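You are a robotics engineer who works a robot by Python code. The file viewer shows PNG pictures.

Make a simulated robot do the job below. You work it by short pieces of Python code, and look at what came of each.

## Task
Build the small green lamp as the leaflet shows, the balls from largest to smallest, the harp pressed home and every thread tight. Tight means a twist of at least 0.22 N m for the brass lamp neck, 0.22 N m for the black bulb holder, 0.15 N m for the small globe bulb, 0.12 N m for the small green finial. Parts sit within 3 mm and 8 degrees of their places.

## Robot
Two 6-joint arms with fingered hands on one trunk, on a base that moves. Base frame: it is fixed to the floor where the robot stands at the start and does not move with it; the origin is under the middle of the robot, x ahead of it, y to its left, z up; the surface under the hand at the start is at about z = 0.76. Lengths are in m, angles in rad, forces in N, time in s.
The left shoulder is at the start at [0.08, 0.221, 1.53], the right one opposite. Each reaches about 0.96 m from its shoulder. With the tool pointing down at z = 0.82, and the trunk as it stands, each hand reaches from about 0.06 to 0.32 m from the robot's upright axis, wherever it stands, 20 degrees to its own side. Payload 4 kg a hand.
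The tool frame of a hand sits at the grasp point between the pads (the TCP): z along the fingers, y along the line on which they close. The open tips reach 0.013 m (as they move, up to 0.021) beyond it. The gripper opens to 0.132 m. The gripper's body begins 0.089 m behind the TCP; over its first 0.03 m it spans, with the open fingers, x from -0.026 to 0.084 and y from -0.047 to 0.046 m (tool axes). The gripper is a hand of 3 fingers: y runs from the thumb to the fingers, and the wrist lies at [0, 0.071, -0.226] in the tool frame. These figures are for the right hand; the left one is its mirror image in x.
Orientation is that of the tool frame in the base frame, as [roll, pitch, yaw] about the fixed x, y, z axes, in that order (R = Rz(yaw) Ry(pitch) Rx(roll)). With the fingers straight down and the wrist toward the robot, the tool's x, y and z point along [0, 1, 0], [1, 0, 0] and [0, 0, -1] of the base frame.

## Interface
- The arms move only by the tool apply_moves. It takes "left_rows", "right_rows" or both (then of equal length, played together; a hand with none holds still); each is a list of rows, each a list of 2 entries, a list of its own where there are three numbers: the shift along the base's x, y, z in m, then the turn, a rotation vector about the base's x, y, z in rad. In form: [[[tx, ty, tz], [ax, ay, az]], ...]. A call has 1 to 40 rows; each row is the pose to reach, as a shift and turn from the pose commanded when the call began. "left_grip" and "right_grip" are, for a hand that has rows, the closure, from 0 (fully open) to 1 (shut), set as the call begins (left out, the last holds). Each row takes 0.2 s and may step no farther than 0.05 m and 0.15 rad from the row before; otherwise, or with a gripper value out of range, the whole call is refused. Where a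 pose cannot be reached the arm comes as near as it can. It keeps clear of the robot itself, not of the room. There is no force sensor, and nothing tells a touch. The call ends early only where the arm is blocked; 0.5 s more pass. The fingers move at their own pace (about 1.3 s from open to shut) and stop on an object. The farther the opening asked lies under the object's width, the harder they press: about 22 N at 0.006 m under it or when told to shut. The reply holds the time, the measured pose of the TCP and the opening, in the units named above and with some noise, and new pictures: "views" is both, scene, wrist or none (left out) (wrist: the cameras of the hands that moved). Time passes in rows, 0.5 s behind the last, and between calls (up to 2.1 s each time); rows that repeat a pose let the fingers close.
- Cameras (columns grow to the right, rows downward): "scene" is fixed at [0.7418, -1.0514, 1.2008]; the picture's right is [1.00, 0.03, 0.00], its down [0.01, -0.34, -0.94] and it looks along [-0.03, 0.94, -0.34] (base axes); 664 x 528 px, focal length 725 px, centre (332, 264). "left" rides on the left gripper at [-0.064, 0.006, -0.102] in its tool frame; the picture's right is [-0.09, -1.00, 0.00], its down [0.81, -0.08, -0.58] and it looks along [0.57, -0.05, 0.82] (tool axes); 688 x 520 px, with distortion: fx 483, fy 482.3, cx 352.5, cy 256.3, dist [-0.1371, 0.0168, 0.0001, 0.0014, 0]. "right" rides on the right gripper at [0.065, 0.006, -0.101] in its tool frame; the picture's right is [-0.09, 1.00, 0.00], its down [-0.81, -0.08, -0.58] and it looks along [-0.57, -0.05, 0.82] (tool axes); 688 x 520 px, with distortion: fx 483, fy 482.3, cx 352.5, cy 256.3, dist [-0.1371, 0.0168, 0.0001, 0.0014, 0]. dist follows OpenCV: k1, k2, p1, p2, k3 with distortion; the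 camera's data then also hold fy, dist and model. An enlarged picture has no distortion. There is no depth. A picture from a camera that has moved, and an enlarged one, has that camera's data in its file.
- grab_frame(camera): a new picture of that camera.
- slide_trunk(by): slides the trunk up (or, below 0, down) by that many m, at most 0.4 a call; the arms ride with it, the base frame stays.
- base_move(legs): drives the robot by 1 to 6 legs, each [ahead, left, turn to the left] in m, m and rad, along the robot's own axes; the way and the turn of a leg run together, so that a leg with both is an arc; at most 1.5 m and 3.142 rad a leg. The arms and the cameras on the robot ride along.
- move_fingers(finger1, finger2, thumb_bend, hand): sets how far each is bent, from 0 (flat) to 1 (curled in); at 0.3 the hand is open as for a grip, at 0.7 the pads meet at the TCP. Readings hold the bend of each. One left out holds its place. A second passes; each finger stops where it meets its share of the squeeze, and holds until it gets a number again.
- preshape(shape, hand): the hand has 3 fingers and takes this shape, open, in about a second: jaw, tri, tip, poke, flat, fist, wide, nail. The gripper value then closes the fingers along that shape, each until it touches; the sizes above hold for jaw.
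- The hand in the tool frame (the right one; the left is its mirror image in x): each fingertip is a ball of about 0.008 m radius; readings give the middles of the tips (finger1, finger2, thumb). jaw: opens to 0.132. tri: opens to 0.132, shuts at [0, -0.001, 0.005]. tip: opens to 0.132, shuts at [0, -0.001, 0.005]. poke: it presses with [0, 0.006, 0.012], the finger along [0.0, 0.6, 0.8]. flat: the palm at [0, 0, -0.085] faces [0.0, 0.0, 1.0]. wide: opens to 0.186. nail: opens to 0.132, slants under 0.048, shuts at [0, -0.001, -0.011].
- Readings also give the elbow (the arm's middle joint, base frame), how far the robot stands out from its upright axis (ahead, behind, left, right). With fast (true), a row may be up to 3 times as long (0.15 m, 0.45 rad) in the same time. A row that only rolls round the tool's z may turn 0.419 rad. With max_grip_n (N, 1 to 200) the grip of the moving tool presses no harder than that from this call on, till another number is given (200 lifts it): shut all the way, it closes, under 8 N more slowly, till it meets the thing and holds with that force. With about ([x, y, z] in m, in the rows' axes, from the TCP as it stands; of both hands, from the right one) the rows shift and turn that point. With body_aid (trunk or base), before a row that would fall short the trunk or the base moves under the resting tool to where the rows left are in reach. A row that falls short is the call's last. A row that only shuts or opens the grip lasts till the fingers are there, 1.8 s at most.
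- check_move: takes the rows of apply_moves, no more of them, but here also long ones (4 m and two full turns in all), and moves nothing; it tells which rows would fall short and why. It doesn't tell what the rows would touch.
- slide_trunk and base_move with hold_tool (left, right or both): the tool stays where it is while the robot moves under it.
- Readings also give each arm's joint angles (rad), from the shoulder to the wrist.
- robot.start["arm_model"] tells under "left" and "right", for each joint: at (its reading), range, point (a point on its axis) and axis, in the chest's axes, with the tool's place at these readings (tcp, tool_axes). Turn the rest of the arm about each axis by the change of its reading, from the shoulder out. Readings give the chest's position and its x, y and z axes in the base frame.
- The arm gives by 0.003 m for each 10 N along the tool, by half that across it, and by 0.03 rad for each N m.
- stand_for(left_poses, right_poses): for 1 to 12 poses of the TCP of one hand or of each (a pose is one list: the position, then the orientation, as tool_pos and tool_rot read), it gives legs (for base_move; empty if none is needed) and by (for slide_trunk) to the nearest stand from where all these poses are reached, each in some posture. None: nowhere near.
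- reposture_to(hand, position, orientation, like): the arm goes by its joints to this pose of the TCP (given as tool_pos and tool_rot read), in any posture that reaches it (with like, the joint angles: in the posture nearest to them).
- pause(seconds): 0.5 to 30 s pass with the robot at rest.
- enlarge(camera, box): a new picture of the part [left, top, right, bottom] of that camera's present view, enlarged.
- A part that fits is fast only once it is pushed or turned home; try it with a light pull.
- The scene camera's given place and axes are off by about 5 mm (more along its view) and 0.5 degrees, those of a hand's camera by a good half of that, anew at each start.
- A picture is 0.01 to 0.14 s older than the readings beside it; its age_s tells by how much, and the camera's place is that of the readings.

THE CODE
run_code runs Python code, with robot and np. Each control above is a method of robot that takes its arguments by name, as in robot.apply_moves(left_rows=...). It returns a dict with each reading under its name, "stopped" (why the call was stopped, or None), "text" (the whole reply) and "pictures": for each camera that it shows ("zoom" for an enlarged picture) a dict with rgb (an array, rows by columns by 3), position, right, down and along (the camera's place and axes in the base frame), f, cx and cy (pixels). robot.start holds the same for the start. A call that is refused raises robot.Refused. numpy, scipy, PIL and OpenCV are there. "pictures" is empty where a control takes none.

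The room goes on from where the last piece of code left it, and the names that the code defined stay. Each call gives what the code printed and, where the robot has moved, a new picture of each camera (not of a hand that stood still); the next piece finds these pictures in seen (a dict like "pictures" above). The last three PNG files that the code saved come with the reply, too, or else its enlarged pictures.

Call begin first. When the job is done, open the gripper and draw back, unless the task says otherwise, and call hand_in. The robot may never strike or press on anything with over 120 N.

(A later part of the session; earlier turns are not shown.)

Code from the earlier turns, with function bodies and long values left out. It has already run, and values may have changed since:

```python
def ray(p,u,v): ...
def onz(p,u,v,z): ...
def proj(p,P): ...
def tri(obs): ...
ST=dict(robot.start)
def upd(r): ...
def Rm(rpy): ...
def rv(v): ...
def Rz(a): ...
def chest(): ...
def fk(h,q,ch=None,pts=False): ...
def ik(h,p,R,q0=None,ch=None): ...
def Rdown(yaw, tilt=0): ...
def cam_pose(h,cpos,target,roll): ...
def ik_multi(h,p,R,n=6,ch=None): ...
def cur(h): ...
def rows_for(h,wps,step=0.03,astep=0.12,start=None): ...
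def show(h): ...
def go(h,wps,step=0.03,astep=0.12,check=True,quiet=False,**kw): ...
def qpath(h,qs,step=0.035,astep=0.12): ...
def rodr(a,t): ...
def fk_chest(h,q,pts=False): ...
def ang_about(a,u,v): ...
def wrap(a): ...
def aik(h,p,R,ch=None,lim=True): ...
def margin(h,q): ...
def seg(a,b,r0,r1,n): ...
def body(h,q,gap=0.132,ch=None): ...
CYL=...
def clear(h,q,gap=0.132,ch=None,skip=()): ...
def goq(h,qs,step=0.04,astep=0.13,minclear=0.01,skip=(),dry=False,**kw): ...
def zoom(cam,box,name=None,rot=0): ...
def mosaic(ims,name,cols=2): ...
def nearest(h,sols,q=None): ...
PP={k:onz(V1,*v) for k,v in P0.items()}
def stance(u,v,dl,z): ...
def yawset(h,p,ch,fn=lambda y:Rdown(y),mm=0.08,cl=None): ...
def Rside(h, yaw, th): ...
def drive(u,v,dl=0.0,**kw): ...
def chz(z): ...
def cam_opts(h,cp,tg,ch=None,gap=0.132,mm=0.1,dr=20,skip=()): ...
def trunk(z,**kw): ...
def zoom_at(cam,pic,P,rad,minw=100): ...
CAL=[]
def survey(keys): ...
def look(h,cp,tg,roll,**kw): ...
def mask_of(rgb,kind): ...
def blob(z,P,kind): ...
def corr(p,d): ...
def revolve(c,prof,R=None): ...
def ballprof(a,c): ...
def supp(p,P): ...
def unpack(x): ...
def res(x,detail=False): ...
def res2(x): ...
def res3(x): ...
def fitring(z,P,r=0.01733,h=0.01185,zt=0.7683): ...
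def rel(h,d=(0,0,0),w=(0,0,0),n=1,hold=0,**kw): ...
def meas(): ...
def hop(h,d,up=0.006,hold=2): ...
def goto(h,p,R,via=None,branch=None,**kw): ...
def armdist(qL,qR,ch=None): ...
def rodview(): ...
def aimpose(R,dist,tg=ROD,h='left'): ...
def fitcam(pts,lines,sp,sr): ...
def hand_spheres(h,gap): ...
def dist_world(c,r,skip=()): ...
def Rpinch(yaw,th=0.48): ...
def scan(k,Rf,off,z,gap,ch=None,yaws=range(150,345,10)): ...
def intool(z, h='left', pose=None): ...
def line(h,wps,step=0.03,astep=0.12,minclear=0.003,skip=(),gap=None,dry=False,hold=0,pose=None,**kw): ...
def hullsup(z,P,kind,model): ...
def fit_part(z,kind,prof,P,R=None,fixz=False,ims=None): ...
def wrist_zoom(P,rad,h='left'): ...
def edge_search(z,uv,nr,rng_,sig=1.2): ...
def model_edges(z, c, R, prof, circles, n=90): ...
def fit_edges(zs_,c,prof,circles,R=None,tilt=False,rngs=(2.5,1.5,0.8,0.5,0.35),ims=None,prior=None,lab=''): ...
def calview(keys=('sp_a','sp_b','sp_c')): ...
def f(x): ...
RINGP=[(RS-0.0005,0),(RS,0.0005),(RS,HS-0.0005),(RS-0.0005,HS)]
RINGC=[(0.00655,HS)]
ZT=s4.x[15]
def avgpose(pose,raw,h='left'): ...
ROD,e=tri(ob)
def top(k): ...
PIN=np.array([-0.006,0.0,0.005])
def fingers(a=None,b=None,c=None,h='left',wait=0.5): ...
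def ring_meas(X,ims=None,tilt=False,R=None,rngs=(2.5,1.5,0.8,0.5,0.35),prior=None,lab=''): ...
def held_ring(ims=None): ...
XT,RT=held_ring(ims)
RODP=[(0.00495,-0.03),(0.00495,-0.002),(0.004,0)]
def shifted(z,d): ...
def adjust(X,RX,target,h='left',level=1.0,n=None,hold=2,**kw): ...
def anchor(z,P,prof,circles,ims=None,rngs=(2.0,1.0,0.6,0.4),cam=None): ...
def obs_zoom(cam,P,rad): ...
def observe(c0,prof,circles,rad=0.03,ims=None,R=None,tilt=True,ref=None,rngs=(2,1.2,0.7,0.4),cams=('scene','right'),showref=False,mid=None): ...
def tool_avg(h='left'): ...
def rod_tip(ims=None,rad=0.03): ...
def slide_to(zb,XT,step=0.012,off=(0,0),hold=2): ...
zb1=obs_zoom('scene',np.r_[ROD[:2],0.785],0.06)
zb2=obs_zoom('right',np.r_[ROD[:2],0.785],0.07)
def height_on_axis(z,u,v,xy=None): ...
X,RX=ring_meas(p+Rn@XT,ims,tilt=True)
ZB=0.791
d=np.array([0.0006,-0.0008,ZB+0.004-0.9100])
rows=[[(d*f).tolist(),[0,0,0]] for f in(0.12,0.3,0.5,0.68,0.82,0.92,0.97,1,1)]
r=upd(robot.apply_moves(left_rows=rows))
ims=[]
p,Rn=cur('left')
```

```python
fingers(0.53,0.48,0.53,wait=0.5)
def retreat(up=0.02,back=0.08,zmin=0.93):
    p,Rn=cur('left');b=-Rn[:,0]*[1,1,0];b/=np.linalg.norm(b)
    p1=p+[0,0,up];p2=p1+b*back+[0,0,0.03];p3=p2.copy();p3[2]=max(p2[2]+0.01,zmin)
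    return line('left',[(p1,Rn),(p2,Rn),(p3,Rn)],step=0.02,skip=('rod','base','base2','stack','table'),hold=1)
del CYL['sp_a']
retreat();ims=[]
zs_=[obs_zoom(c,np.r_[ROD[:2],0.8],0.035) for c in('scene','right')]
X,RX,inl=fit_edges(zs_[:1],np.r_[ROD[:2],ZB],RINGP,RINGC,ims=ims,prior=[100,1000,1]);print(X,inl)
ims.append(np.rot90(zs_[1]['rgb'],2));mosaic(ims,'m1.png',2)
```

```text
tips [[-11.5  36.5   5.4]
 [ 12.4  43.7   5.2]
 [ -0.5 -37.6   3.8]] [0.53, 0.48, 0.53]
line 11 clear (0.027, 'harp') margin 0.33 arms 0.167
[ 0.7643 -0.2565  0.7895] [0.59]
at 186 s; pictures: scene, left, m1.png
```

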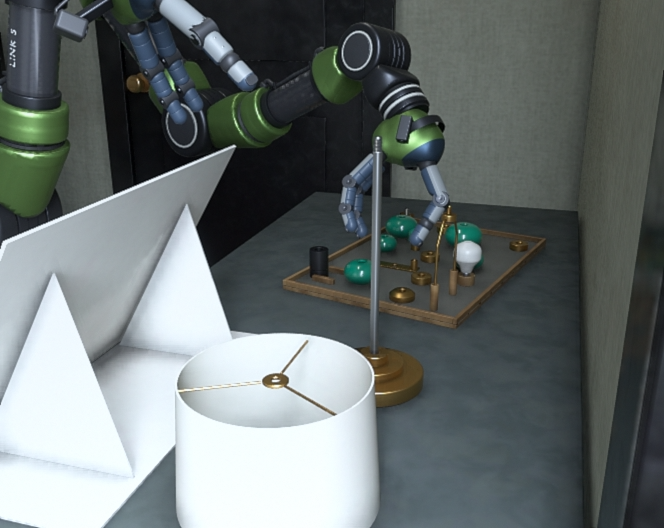

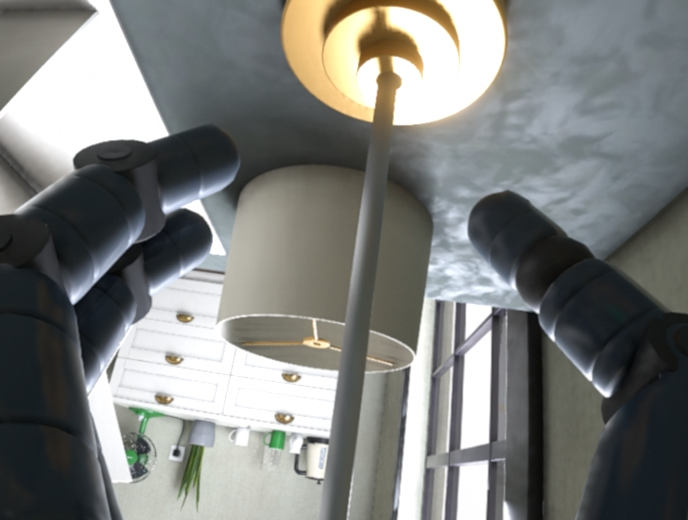

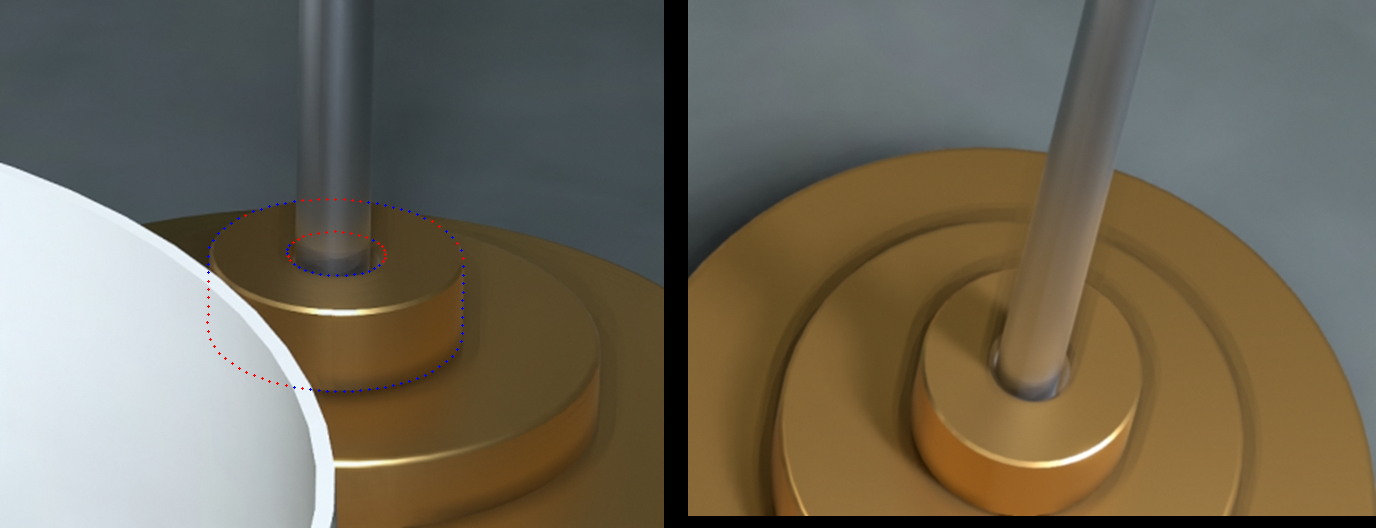

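```python
CYL['stack']=[ROD[0],ROD[1],0.017,0.802]
BALL={k:(a,a*0.68) for k,a in(('b_d',0.035),('b_e',0.032),('b_a',0.029),('b_c',0.026),('b_b',0.023))}
def gripval(gap): return float(np.clip(1-gap/0.132,0,1))
RB_=lambda y:Rside('left',np.radians(y),0.47)
R=RB_(255);k='b_d';tgt=PP[k]-R@[0,0,0.005]
line('left',[([0.82,0.0,1.0],RB_(200)),(tgt+[0,0,0.14],R),(tgt+[0,0,0.06],R)],hold=2,grip=gripval(0.09),gap=0.09,max_grip_n=18);show('left')
z=wrist_zoom(PP[k],0.045);zs_=[z]+[intool(c['Z'][k],'left',avgpose(c['pose'],c['pic'])) for c in CAL if k in c['Z']][:2]
def bprof(a,c,hh):
    t1=np.arcsin(min(hh/c,0.999));return [(a*np.cos(t),c*np.sin(t)) for t in np.linspace(-t1,t1,25)]
ims=[]
for a,c_ in[(0.035,0.0238),(0.035,0.023),(0.035,0.0245),(0.0345,0.0235)]:
    X,_,inl=fit_edges(z,PP[k],ballprof(a,c_),[],rngs=(3,2,1.2,0.6,0.4),ims=ims);print(a,c_,X,inl)
mosaic(ims,'m1.png',2)
```

```text
line 20 clear (0.025, 'b_d') margin 0.44 arms 0.221
left pos [0.9398 0.2604 0.8518] rot [ 3.139 -0.473 -0.259] gap 0.09 q [ 0.171  0.489  0.     1.424 -0.634 -1.381 -1.595] t 190.4
0.035 0.0238 [0.9429 0.2576 0.7884] [0.64]
0.035 0.023 [0.9428 0.2577 0.7888] [0.63]
0.035 0.0245 [0.9429 0.2576 0.7881] [0.62]
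0.0345 0.0235 [0.9449 0.2562 0.7867] [0.66]
at 190 s; pictures: scene, left, m1.png
```

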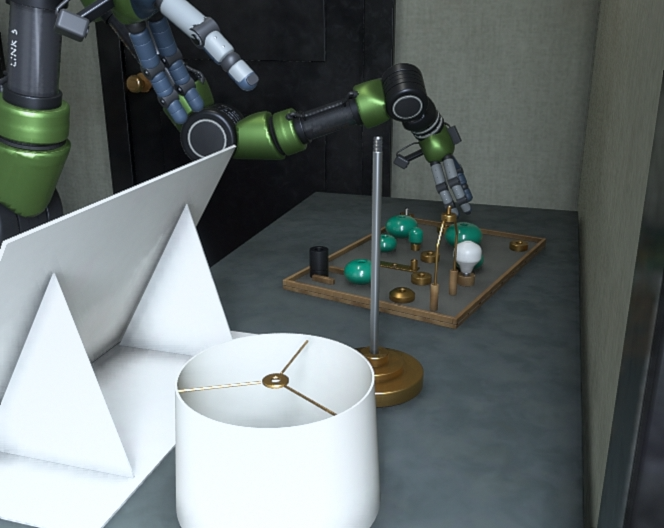

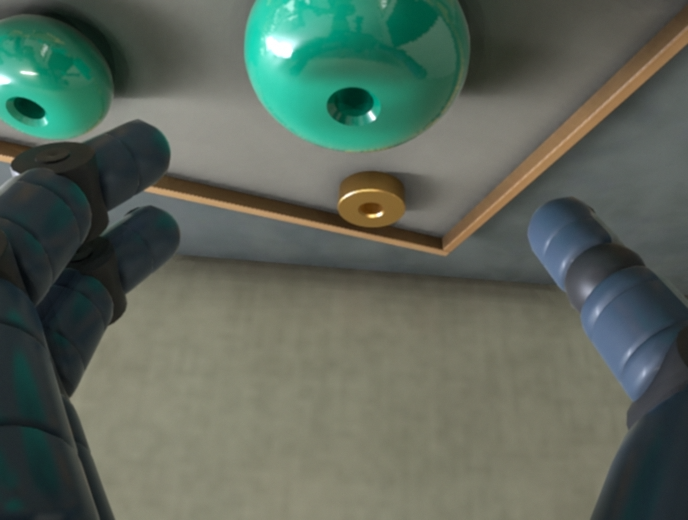

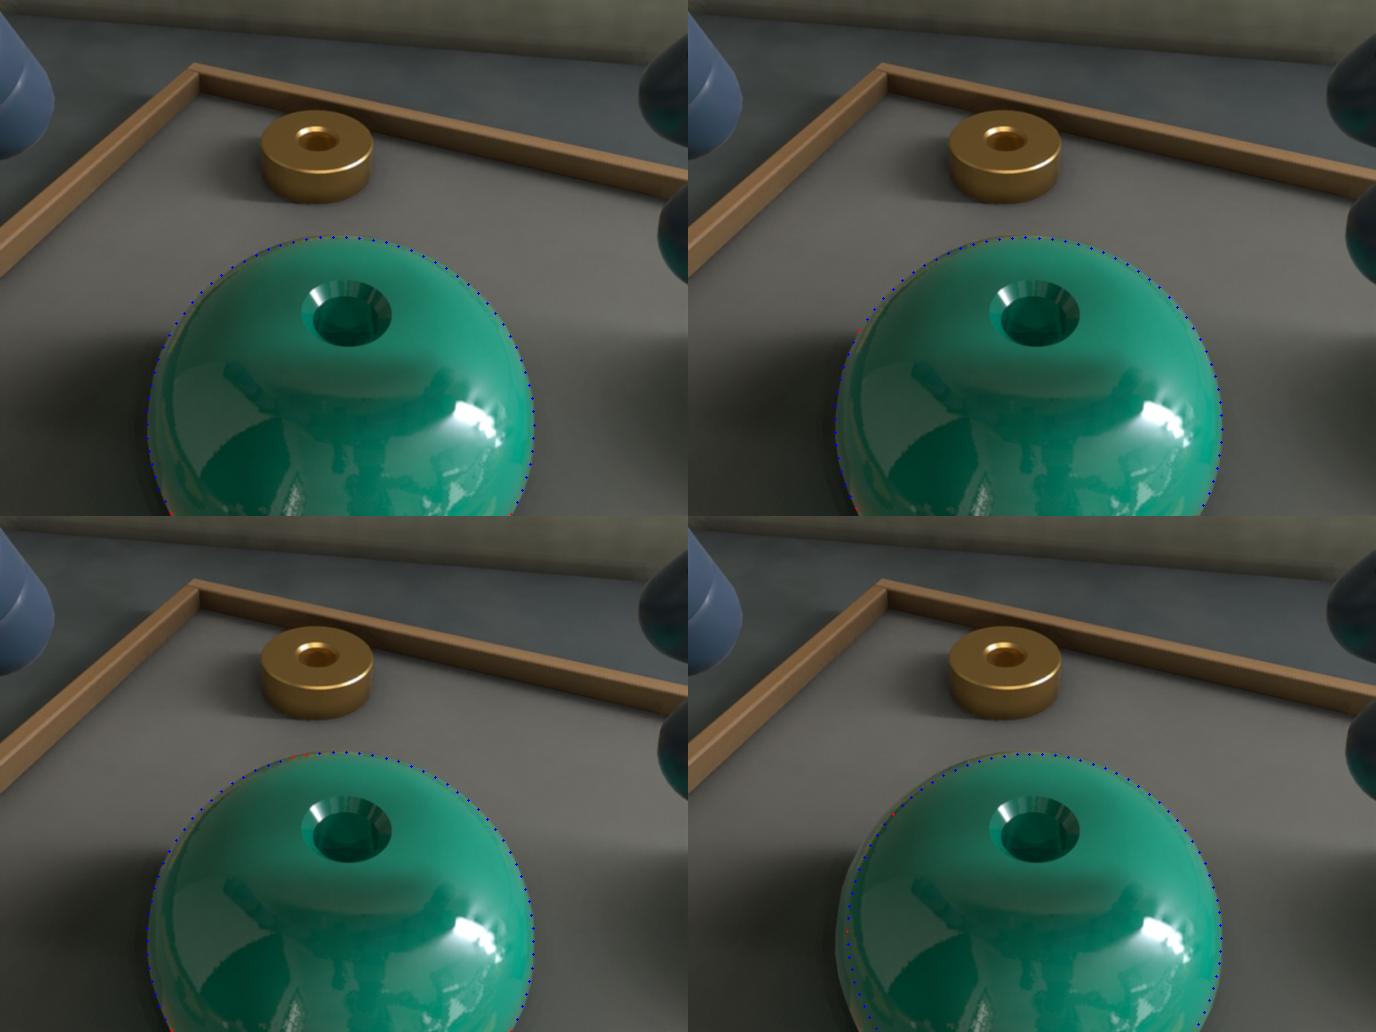

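```python
X=np.array([0.9429,0.2576,0.7884])
hz=height_on_axis(z,688-346,516-313,X[:2]);print('hole z',hz,'r',45/z['f']*((np.r_[X[:2],hz]-z['position'])@z['along']))
Xe,_,inl=fit_edges(z,np.r_[PP['sp_e'][:2],ZT],RINGP,RINGC,prior=[1,1,3000]);print(Xe,inl);PP['sp_e'][:2]=Xe[:2]
p,Rn=cur('left');tgt=X-Rn@[0,0,0.005]-[0,0,0.001]
line('left',[(tgt+[0,0,0.015],R)],step=0.015,hold=2,skip=(k,))
ims=[];X,_,inl=fit_edges(wrist_zoom(X,0.045),X,ballprof(0.035,0.0238),[(0.0075,hz-X[2])],rngs=(2,1.2,0.6,0.4),ims=ims);print(X,inl)
p,Rn=cur('left');tgt=X-Rn@[0,0,0.005]-[0,0,0.001];print(tgt-p)
rel('left',tgt-p,n=2,hold=1)
rel('left',grip=1.0,hold=6);show('left');print(np.array(ST['left_fingertips'])*1000)
rel('left',[0,0,0.02],n=4,hold=2);p,Rn=cur('left');print(np.array(ST['left_fingertips'])*1000)
X,RX,inl=fit_edges(wrist_zoom(X+[0,0,0.02],0.045),X+[0,0,0.02],ballprof(0.035,0.0238),[(0.0075,hz-0.7884)],rngs=(3,2,1.2,0.6,0.4),tilt=True,ims=ims);print(X,RX[:,2],inl,Rn.T@(X-p))
mosaic(ims,'m1.png',2)
```

```text
hole z 0.8095375885582239 r 0.007783445868255979
[1.0445 0.2473 0.7663] [0.96]
line 4 clear (0.029, 'b_c') margin 0.66 arms 0.312
[0.9415 0.2556 0.7904] [0.64]
[-0.0027 -0.0018 -0.014 ]
left pos [0.9399 0.2545 0.7924] rot [-3.136 -0.472 -0.262] gap 0.0614 q [ 0.161  0.464  0.     1.286 -0.672 -1.258 -1.489] t 195.8
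[[-11.8  37.8   5.1]
 [ 12.7  37.9   5.3]
 [ -0.2 -40.6   3. ]]
[[-11.8  37.8   5.1]
 [ 12.7  37.9   5.3]
 [ -0.2 -40.6   3. ]]
[0.9422 0.253  0.81  ] [0.0055 0.     1.    ] [0.92] [ 0.0007 -0.0004  0.0044]
at 197 s; pictures: scene, left, m1.png
```

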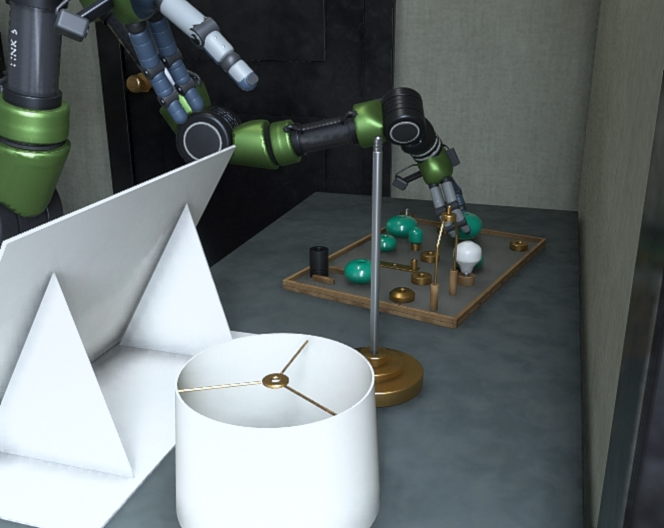

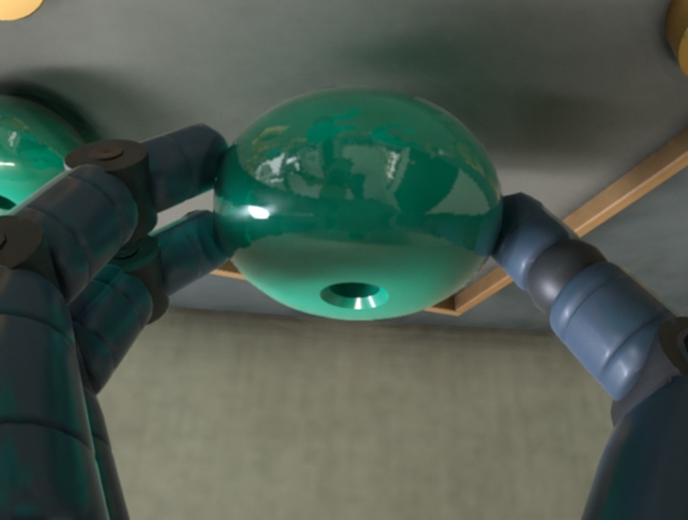

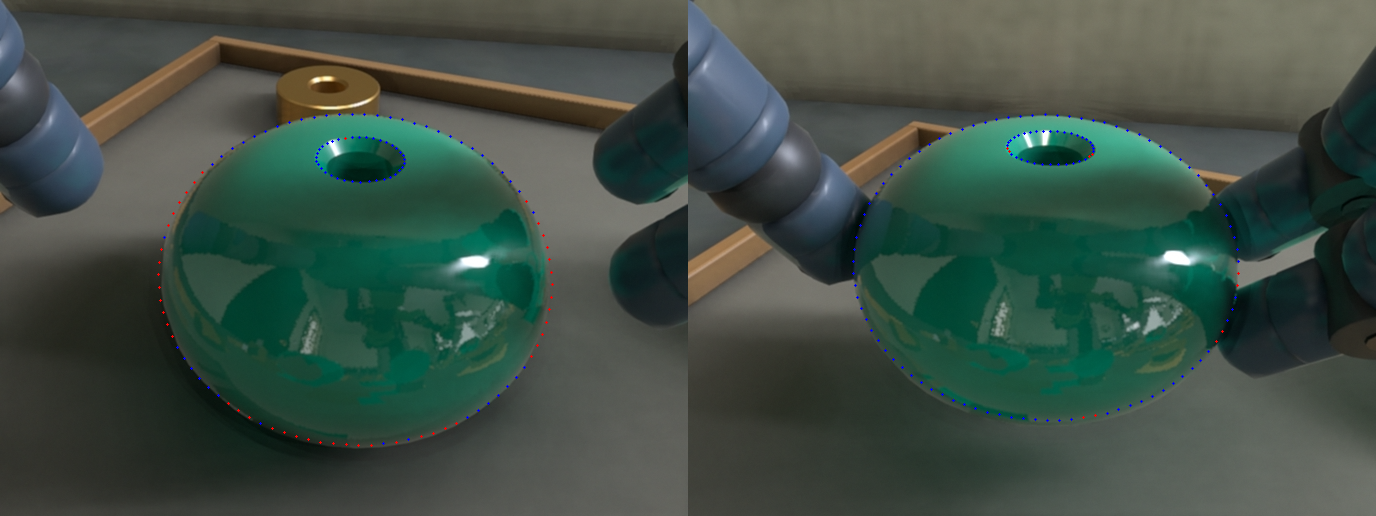

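```python
XT=Rn.T@(X-p);del CYL[k]
rel('left',[0,0,0.10],n=5)
R=RB_(153);tgt=ROD+[0,0,0.021+0.012]-R@XT
line('left',[([0.82,0.05,1.04],RB_(205)),(tgt+[0,0.07,0.012],R),(tgt,R)],step=0.025,astep=0.1,hold=3,minclear=0.0);show('left')
def sprof(a,c,n=2.2,rmin=0.0075):
    t=np.linspace(-np.pi/2,np.pi/2,41);r=a*np.abs(np.cos(t))**(2/n);z=c*np.sign(t)*np.abs(np.sin(t))**(2/n)
    return [(max(r_,rmin),z_) for r_,z_ in zip(r,z) if r_>rmin*0.7]
p,Rn=cur('left');c0=p+Rn@XT
zs_=[anchor(obs_zoom(c,c0-[0,0,0.015],0.05),ROD,[(0.005,-0.06),(0.005,0.0)],[],cam=c) for c in('scene','right')]
for c_,n in[(0.0212,2.0),(0.0212,2.3),(0.022,2.0),(0.022,2.2),(0.023,2.0),(0.0238,2.0)]:
    ims=[];X,RX,inl=fit_edges(zs_,c0,sprof(0.035,c_,n),[],tilt=True,ims=ims,rngs=(2,1.2,0.7,0.4));print(c_,n,(X-ROD)*1000,RX[:,2],inl)
print((c0-ROD)*1000)
mosaic(ims,'m1.png',2)
```

```text
line 24 clear (0.037, 'rod') margin 0.30 arms 0.139
left pos [ 0.7649 -0.2554  1.0936] rot [ 3.139 -0.473 -2.04 ] gap 0.0611 q [-0.436  0.972  0.     1.285  0.185 -1.454 -2.665] t 204.9
scene anchor -0.10 [0.47]; right anchor -0.59 [0.57]; 0.0212 2.0 [-0.0149 -2.284  31.964 ] [ 0.0115 -0.0732  0.9973] [0.64, 0.62]
0.0212 2.3 [ 0.3619 -1.5333 30.7401] [-0.0715 -0.0762  0.9945] [0.63, 0.74]
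0.022 2.0 [ 0.7233 -2.004  31.3284] [ 0.0437 -0.0632  0.997 ] [0.74, 0.6]
0.022 2.2 [ 0.2485 -1.6529 30.6905] [-0.051  -0.0552  0.9972] [0.57, 0.74]
0.023 2.0 [-0.7242 -2.134  30.7594] [-0.0372 -0.0382  0.9986] [0.5, 0.73]
0.0238 2.0 [ 0.2306 -1.8858 30.2405] [ 0.0153 -0.0212  0.9997] [0.63, 0.81]
[ 0.2311 -1.4214 31.4652]
at 205 s; pictures: scene, left, m1.png
```

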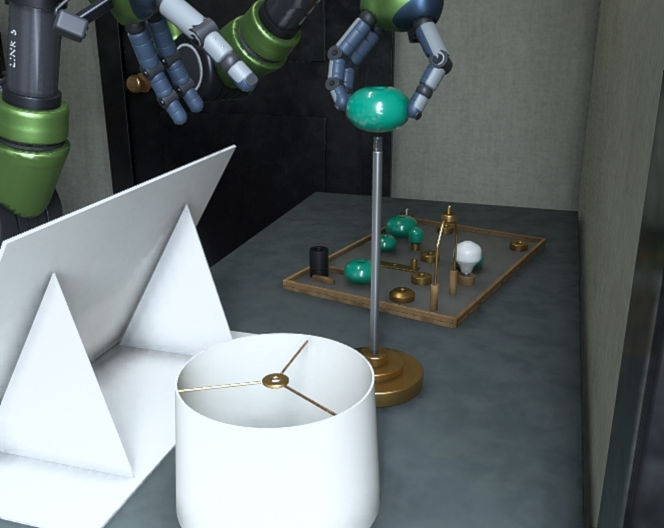

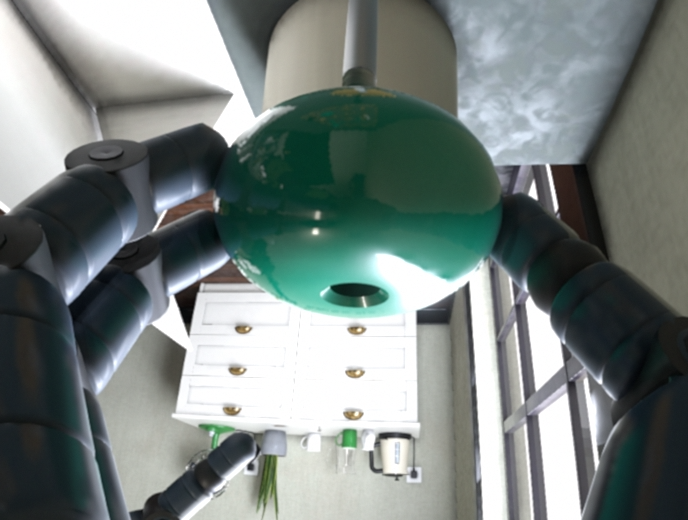

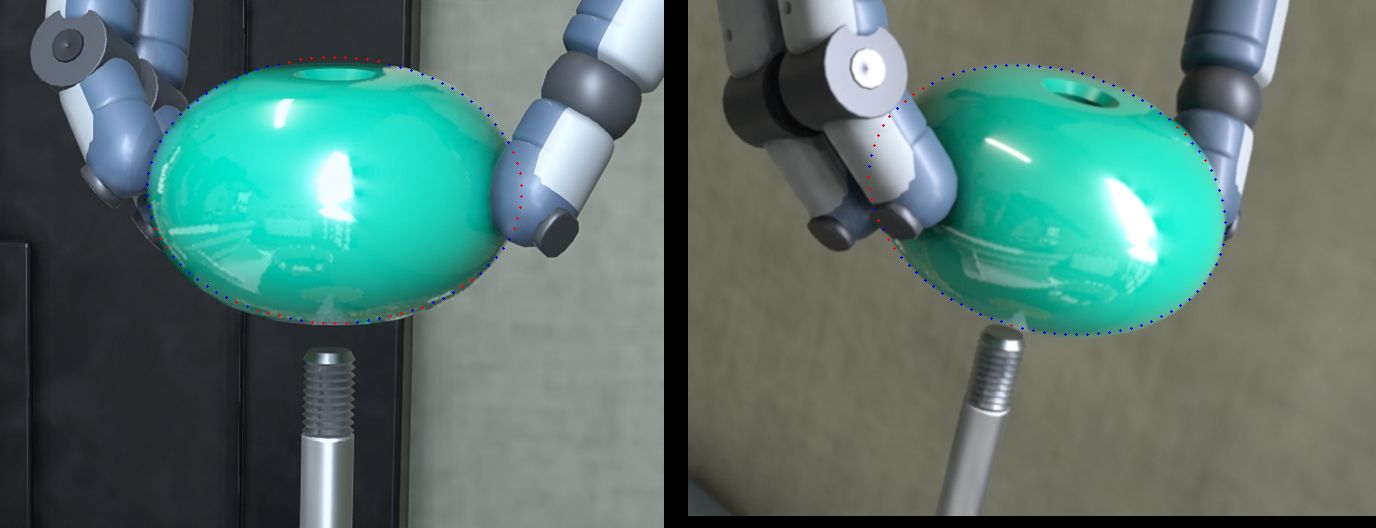

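```python
zw=wrist_zoom(c0,0.045);best=[]
for c_ in(0.0238,0.0245,0.0252):
  for hh in(0.021,0.0217,0.0224):
    X,RX,inl=fit_edges(zs_,c0+[0,0,-0.001],bprof(0.035,c_,hh),[(0.0077,hh)],tilt=True,rngs=(1.5,1.0,0.6,0.4));print(c_,hh,(X-ROD)*1000,RX[:,2],inl);best.append((sum(inl),c_,hh))
_,c_,hh=max(best);CB,HB=c_/0.035,hh/0.035;print(CB,HB)
ims=[];X,RX,inl=fit_edges(zs_,c0+[0,0,-0.001],bprof(0.035,c_,hh),[(0.0077,hh)],tilt=True,rngs=(1.5,1.0,0.6,0.4),ims=ims)
mosaic(ims,'m1.png',2)
```

```text
0.0238 0.021 [ 0.1666 -2.0171 30.4492] [ 0.0084 -0.0263  0.9996] [0.72, 0.72]
0.0238 0.0217 [ 0.1201 -1.9215 30.2367] [ 0.0044 -0.019   0.9998] [0.73, 0.75]
0.0238 0.0224 [ 0.0413 -1.9736 30.3381] [ 0.0063 -0.0034  1.    ] [0.73, 0.77]
0.0245 0.021 [ 0.0324 -1.8924 30.5132] [ 0.0421 -0.032   0.9986] [0.64, 0.79]
0.0245 0.0217 [ 0.1436 -1.7316 29.9009] [ 0.0101 -0.0117  0.9999] [0.77, 0.65]
0.0245 0.0224 [ 0.0345 -1.7276 29.7507] [0.0012 0.0079 1.    ] [0.85, 0.62]
0.0252 0.021 [-0.5446 -1.8945 30.569 ] [ 0.0514 -0.0301  0.9982] [0.6, 0.57]
0.0252 0.0217 [ 0.2495 -1.548  29.7774] [ 0.0201 -0.0052  0.9998] [0.64, 0.55]
0.0252 0.0224 [ 0.1666 -1.6085 29.641 ] [0.025  0.0295 0.9993] [0.65, 0.57]
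0.6799999999999999 0.6399999999999999
at 205 s; pictures: m1.png
```

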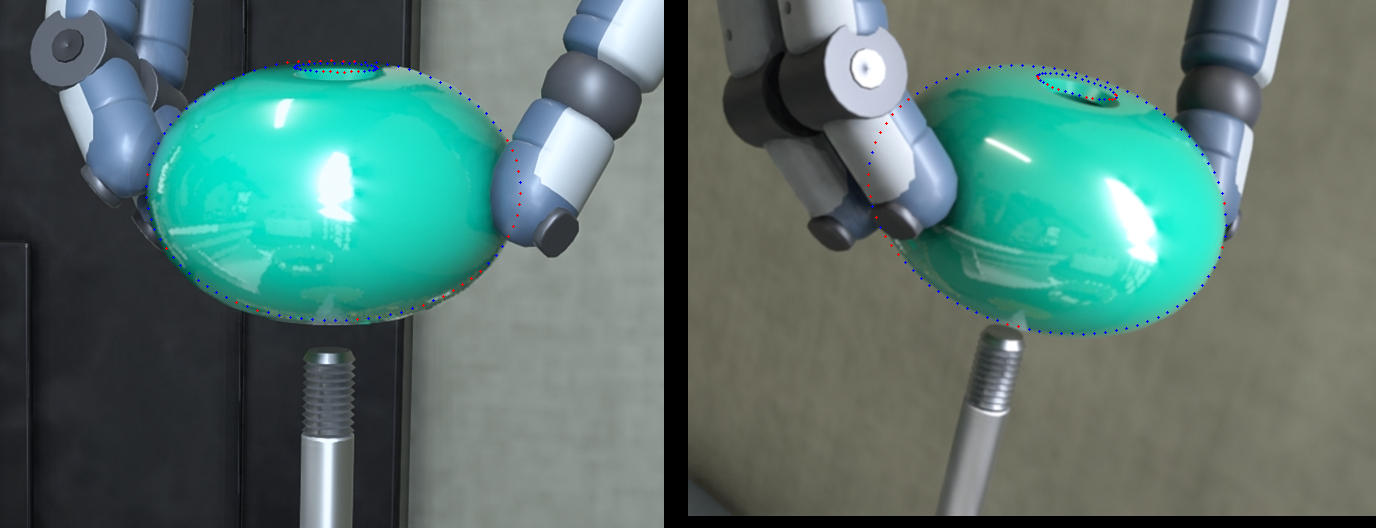

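```python
CB,HB=0.70,0.60
def ballmodel(k): a=BALL[k][0];return bprof(a,CB*a,HB*a),[(0.0077,HB*a)]
rel('left',[-0.0001,0.0018,-0.005],hold=2)
ims=[];X,RX=observe(ROD+[0,0,0.0248],*ballmodel(k),rad=0.05,ims=ims,tilt=False,ref=(ROD,[(0.005,-0.06),(0.005,0.0)],[]),rngs=(1.5,1,0.6,0.4))
d=(ROD-X)*[1,1,0]
if np.linalg.norm(d)<0.0015:
    rows=[[[d[0],d[1],-0.003*i],[0,0,0]] for i in range(1,7)]+[[[d[0],d[1],-0.018-0.007*i],[0,0,0]] for i in range(1,6)]
    r=upd(robot.apply_moves(left_rows=rows+[rows[-1]]*2));print(r['stopped']);show('left')
    X,RX=observe(X+d-[0,0,0.053],*ballmodel(k),rad=0.05,ims=ims,tilt=False,ref=(ROD,[(0.005,-0.1),(0.005,0.0)],[]),rngs=(1.5,1,0.6,0.4),mid=ROD-[0,0,0.03]);rod_tip()
mosaic(ims,'m1.png',2)
```

```text
scene anchor -0.10 [0.54]; right anchor -0.59 [0.58]; part - ref [ 0.2512 -0.0176 25.6814] axis [ 0. -0.  1.] [0.69, 0.57]
None
left pos [ 0.7646 -0.252   1.0344] rot [ 3.141 -0.474 -2.041] gap 0.0614 q [-0.433  0.873  0.     1.292  0.19  -1.361 -2.684] t 208.3
scene anchor -0.04 [0.54]; right anchor -1.09 [0.51]; part - ref [  0.053    0.8582 -28.2367] axis [0. 0. 1.] [0.6, 0.65]
rod tip shift [(array([-0.15, -0.12]), [0.65]), (array([ 1.22, -1.27]), [0.46])]
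at 208 s; pictures: scene, left, m1.png
```

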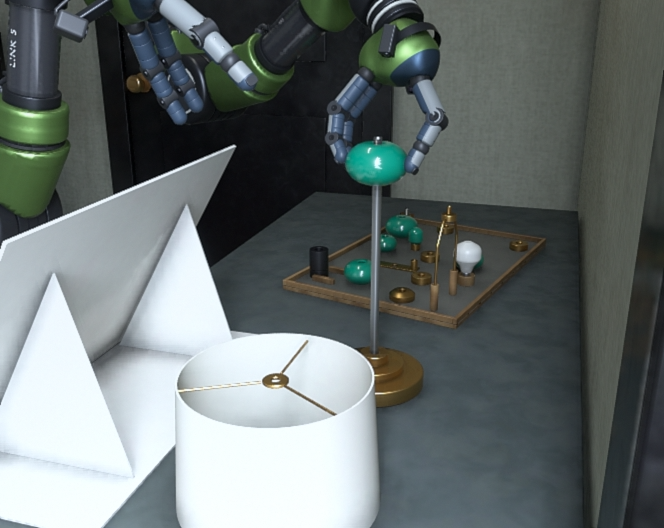

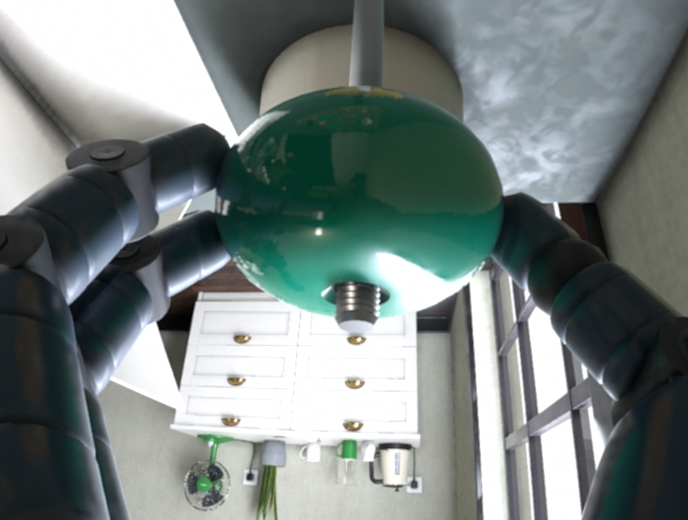

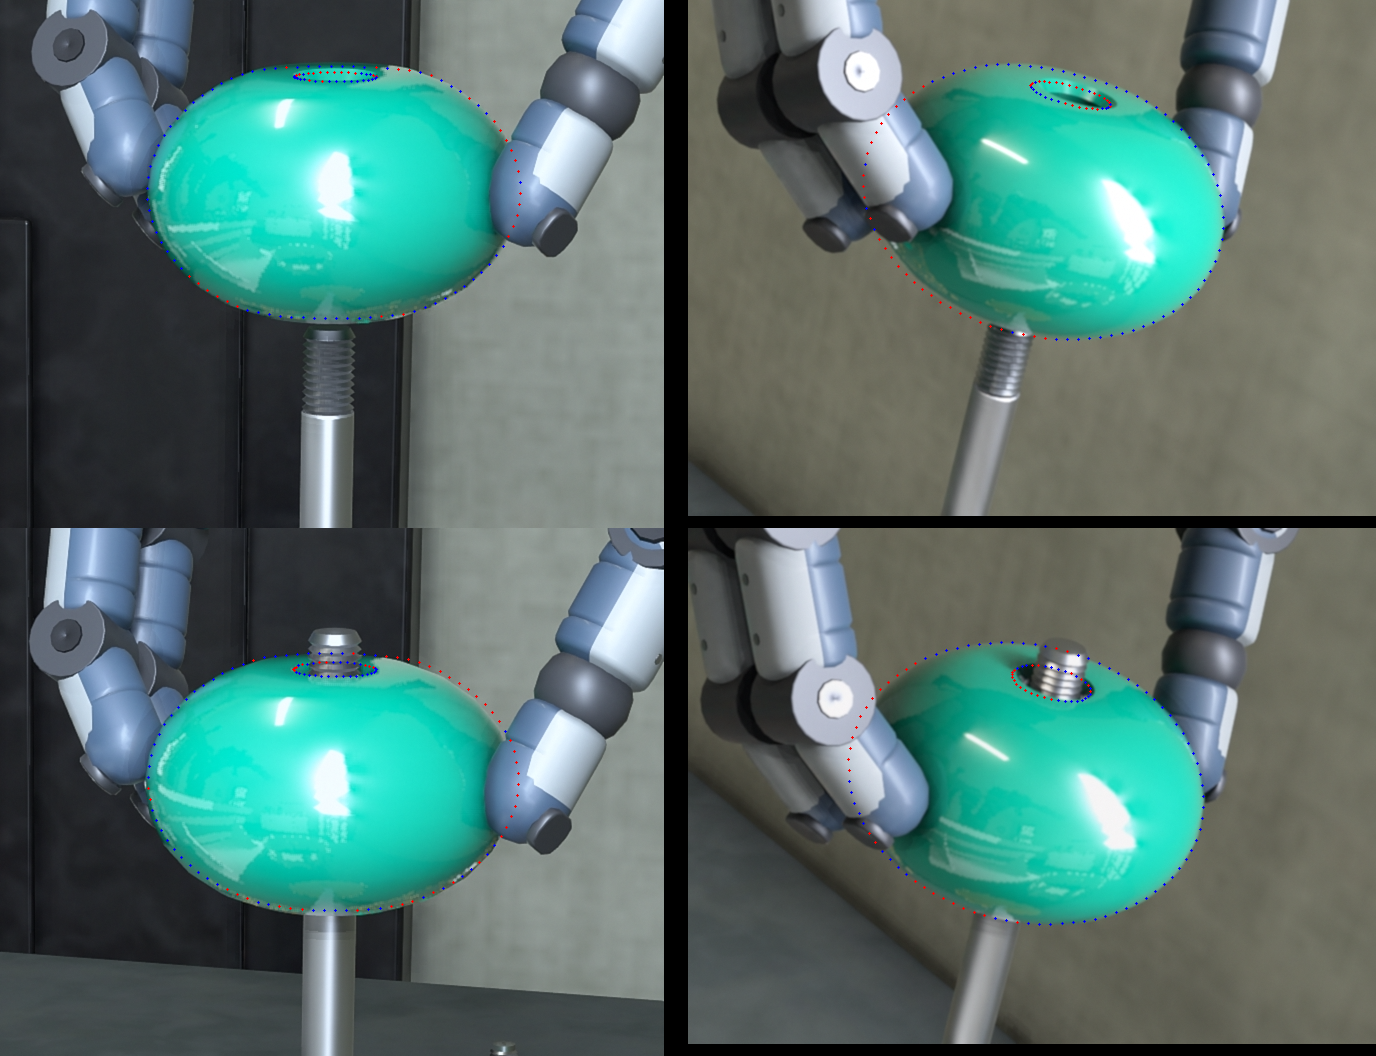

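```python
ZS=0.802
for zb in(0.97,0.91,0.85,ZS+0.021+0.005):
    slide_to(zb,XT,step=0.01);rod_tip()
ims=[];p,Rn=cur('left')
zs_=[obs_zoom(c,np.r_[ROD[:2],ZS+0.012],0.05) for c in('scene','right')]
X,RX,inl=fit_edges(zs_[:1],p+Rn@XT,*ballmodel(k),ims=ims,prior=[10,1000,1]);print(X,inl)
ims.append(np.rot90(wrist_zoom(np.r_[ROD[:2],ZS+0.012],0.05)['rgb'],2));mosaic(ims,'m1.png',2)
```

```text
slide [ -0.0171  -1.4276 -60.8987]
now [ -0.6172   1.1276 971.1887] (0.079, 'board')
rod tip shift [(array([-0.14, -0.08]), [0.82]), (array([0.3 , 0.95]), [0.9])]
slide [  0.6172  -1.1276 -61.1887]
now [  0.3328   0.0776 910.6887] (0.053, 'board')
rod tip shift [(array([-0.12, -0.08]), [0.77]), (array([0.11, 0.72]), [0.86])]
slide [ -0.3328  -0.0776 -60.6887]
now [  0.2172   0.397  849.193 ] (0.038, 'board')
rod tip shift [(array([-0.13, -0.08]), [0.8]), (array([ 0.9 , -1.73]), [0.75])]
slide [ -0.2172  -0.397  -21.193 ]
now [ -0.6171  -0.5982 828.4943] (0.026, 'stack')
rod tip shift [(array([-0.12, -0.07]), [0.83]), (array([ 0.78, -1.81]), [0.75])]
[ 0.7636 -0.2565  0.827 ] [0.79]
at 215 s; pictures: scene, left, m1.png
```

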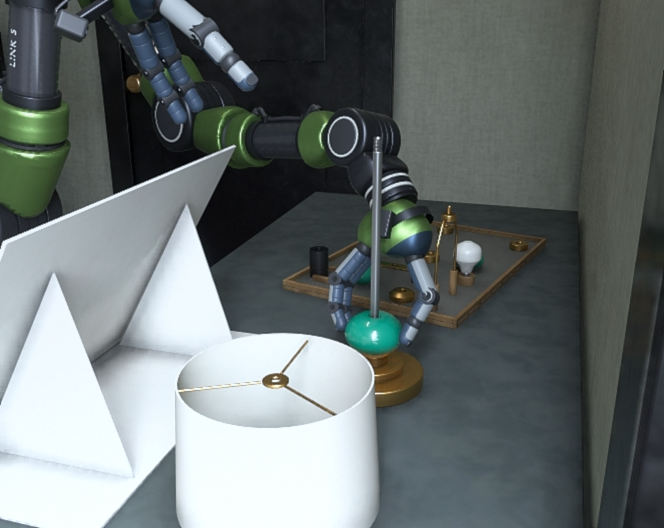

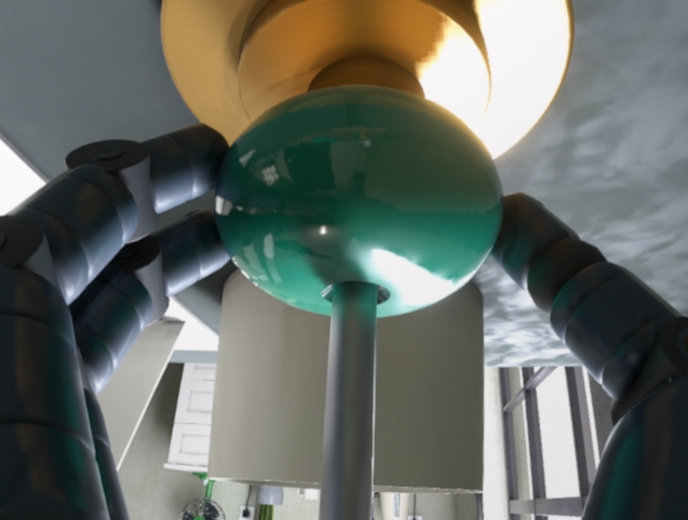

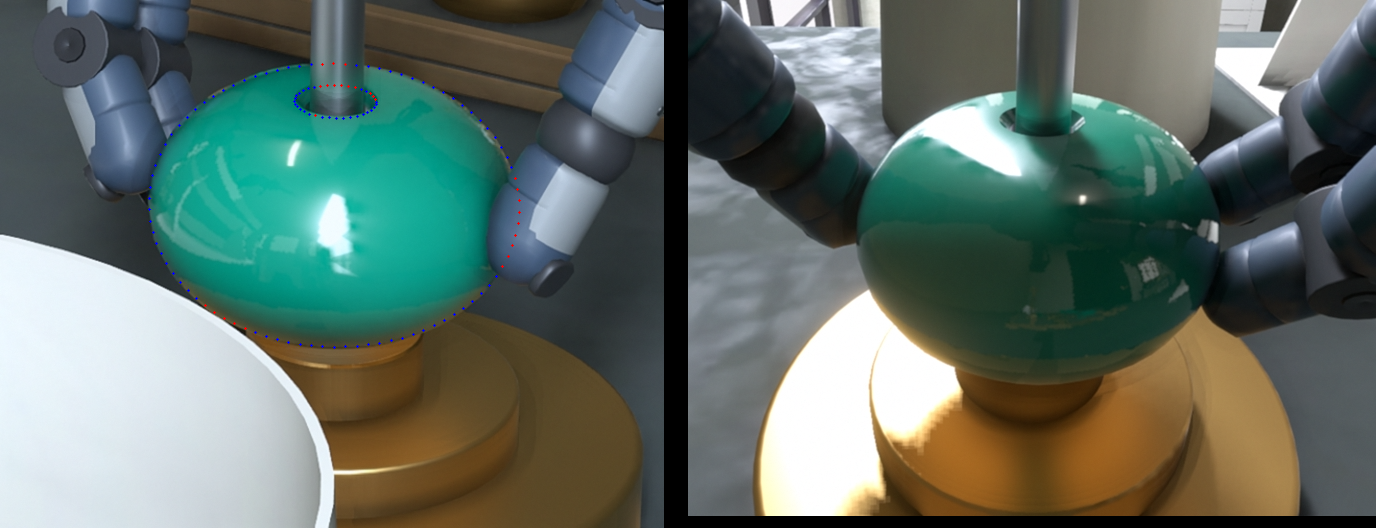

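```python
rel('left',[0,0,-0.004],n=2,hold=1);rel('left',grip=gripval(0.092),hold=3)
retreat(up=0.03);ims=[]
X,RX,inl=fit_edges(obs_zoom('scene',np.r_[ROD[:2],0.82],0.05),np.r_[ROD[:2],0.8225],*ballmodel(k),ims=ims,prior=[10,1000,1]);print(X,inl)
ZS=X[2]+0.021;CYL['stack']=[ROD[0],ROD[1],0.035,ZS];print(ZS)
def scan(k,Rf,off,z,gap,ch=None,yaws=range(150,345,10)):
    out=[]
    for y in yaws:
        R=Rf(np.radians(y));p=np.r_[PP[k][:2],z]-R@off
        for q in aik('left',p,R,ch):
            if q[5]<0 and q[6]<0 and margin('left',q)>0.06 and q[3]>0.3:
                cl=min(clear('left',q,gap,ch,skip=(k,'table')),dist_world(*(lambda b:(b[0]+[0,0,0.03],b[1]))(body('left',q,gap,ch)),(k,'table')))
                if cl[0]>0.002: out.append((y,cl[0],cl[1]))
    return out
for kk in('sp_b','sp_c','sp_d','sp_e'): print(kk,scan(kk,Rpinch,PIN,ZT+0.009,0.045))
mosaic(ims,'m1.png',2)
```

```text
line 10 clear (0.034, 'harp') margin 0.12 arms 0.163
[ 0.7637 -0.2445  0.8177] [0.67]
0.8386911145225122
sp_b [(180, 0.01, 'bulb'), (190, 0.01, 'b_a'), (200, 0.009, 'b_a'), (210, 0.01, 'b_a'), (220, 0.014, 'b_a'), (230, 0.012, 'saddle1'), (240, 0.006, 'saddle1'), (280, 0.004, 'harp')]
sp_c [(180, 0.016, 'b_b'), (190, 0.016, 'saddle1'), (200, 0.015, 'saddle1'), (210, 0.016, 'saddle1'), (220, 0.017, 'saddle1'), (230, 0.008, 'fin')]
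sp_d [(320, 0.004, 'rim')]
sp_e []
at 220 s; pictures: scene, left, m1.png
```

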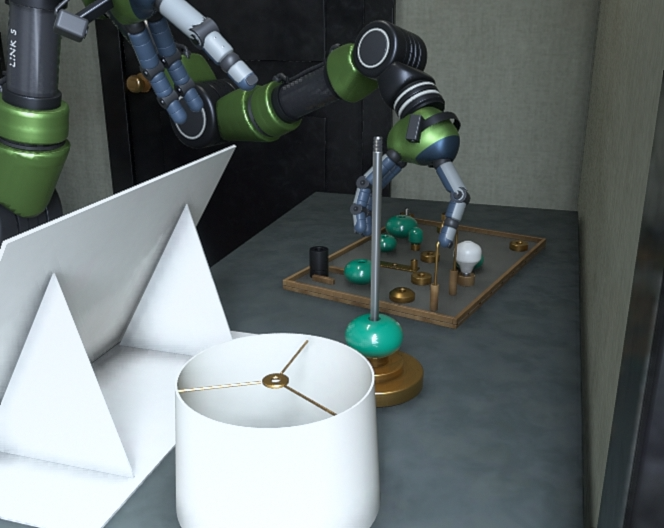

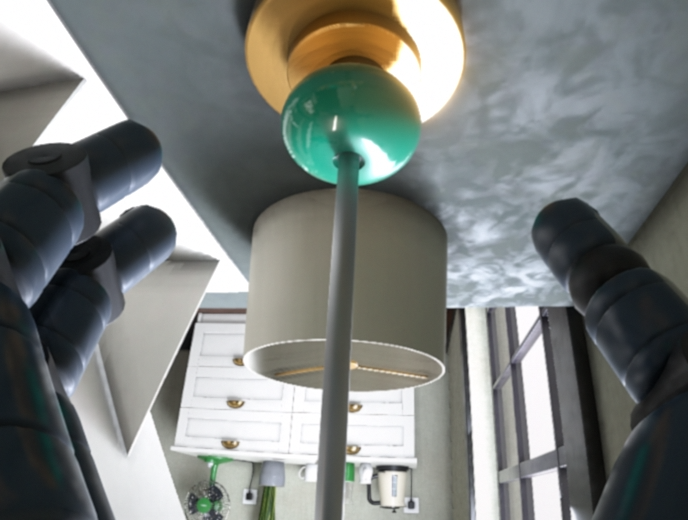

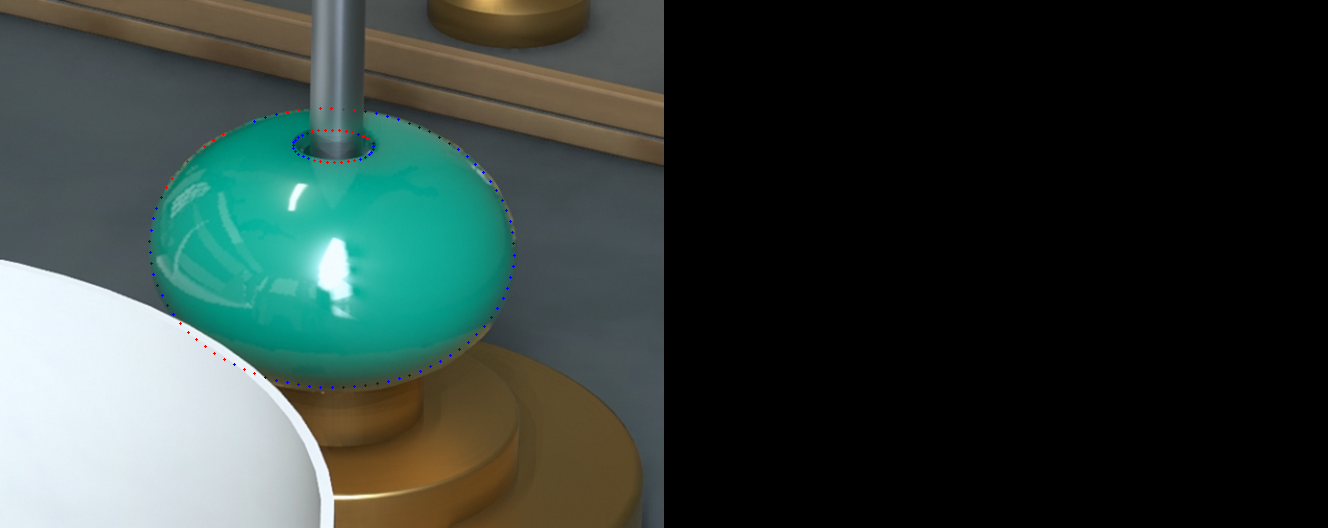

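```python
ZS=0.844;CYL['stack']=[ROD[0],ROD[1],0.035,ZS]
PIN=np.array([-0.006,-0.004,0.006])
def pinch_ring(k,yaw,ims,via=None,zb=None,hgt=0.0092,open_=(0.57,0.5,0.585),lift=0.015,Rf=None):
    R=(Rf or Rpinch)(np.radians(yaw));X=np.r_[PP[k][:2],ZT if zb is None else zb];tgt=X+[0,0,hgt]-R@PIN
    line('left',(via or [])+[(tgt+[0,0,0.12],R),(tgt+[0,0,0.06],R)],hold=1,max_grip_n=10)
    fingers(*open_)
    line('left',[(tgt+[0,0,0.016],R)],step=0.015,hold=2,skip=(k,))
    X,_=ring_meas(X,rngs=(4,2.5,1.5,0.8,0.5,0.35));p,Rn=cur('left');d=X+[0,0,hgt]-Rn@PIN-p;print('d',d*1000);assert np.linalg.norm(d[:2])<0.005
    rel('left',d,n=2,hold=2)
    X,_=ring_meas(X,ims);p,Rn=cur('left');d=X+[0,0,hgt]-Rn@PIN-p;print('err',d*1000)
    if np.abs(d).max()>0.0011: rel('left',d,hold=2);X,_=ring_meas(X);p,Rn=cur('left');print('err',(X+[0,0,hgt]-Rn@PIN-p)*1000)
    fingers(0.72,None,0.72,wait=0.3)
    rel('left',[0,0,lift],n=4,hold=1);print(np.array(ST['left_fingertips'])*1000)
    return held_ring(ims)
ims=[]
XT,RT=pinch_ring('sp_c',205,ims,via=[([0.82,0.0,1.0],Rpinch(np.radians(185)))]);print(XT,RT[:,2])
mosaic(ims,'m1.png',2)
```

```text
line 17 clear (0.046, 'b_c') margin 0.26 arms 0.233
tips [[-12.4  31.1   5.6]
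 [ 11.5  40.8   5. ]
 [ -0.4 -28.7   3.4]] [0.56, 0.5, 0.58]
line 3 clear (0.02, 'saddle1') margin 0.78 arms 0.312
ring [0.8733 0.1806 0.7659] [-0.  0.  1.] [0.94]
d [ -1.0887   0.2183 -14.6198]
ring [0.8728 0.1803 0.767 ] [-0.  0.  1.] [0.95]
err [-0.6425  0.5091 -0.6057]
Traceback (most recent call last):
  File "code66", line 17, in <module>
    XT,RT=pinch_ring('sp_c',205,ims,via=[([0.82,0.0,1.0],Rpinch(np.radians(185)))]);print(XT,RT[:,2])
          ~~~~~~~~~~^^^^^^^^^^^^^^^^^^^^^^^^^^^^^^^^^^^^^^^^^^^^^^^^^^^^^^^^^^^^^^^
  File "code66", line 13, in pinch_ring
    fingers(0.72,None,0.72,wait=0.3)
    ~~~~~~~^^^^^^^^^^^^^^^^^^^^^^^^^
  File "code48", line 9, in fingers
    if wait: upd(robot.pause(seconds=wait))
                 ~~~~~~~~~~~^^^^^^^^^^^^^^
Refused: 0.3 is not a number from 0.5 to 30
at 230 s; pictures: scene, left, 562_zoom.png, 565_zoom.png
```

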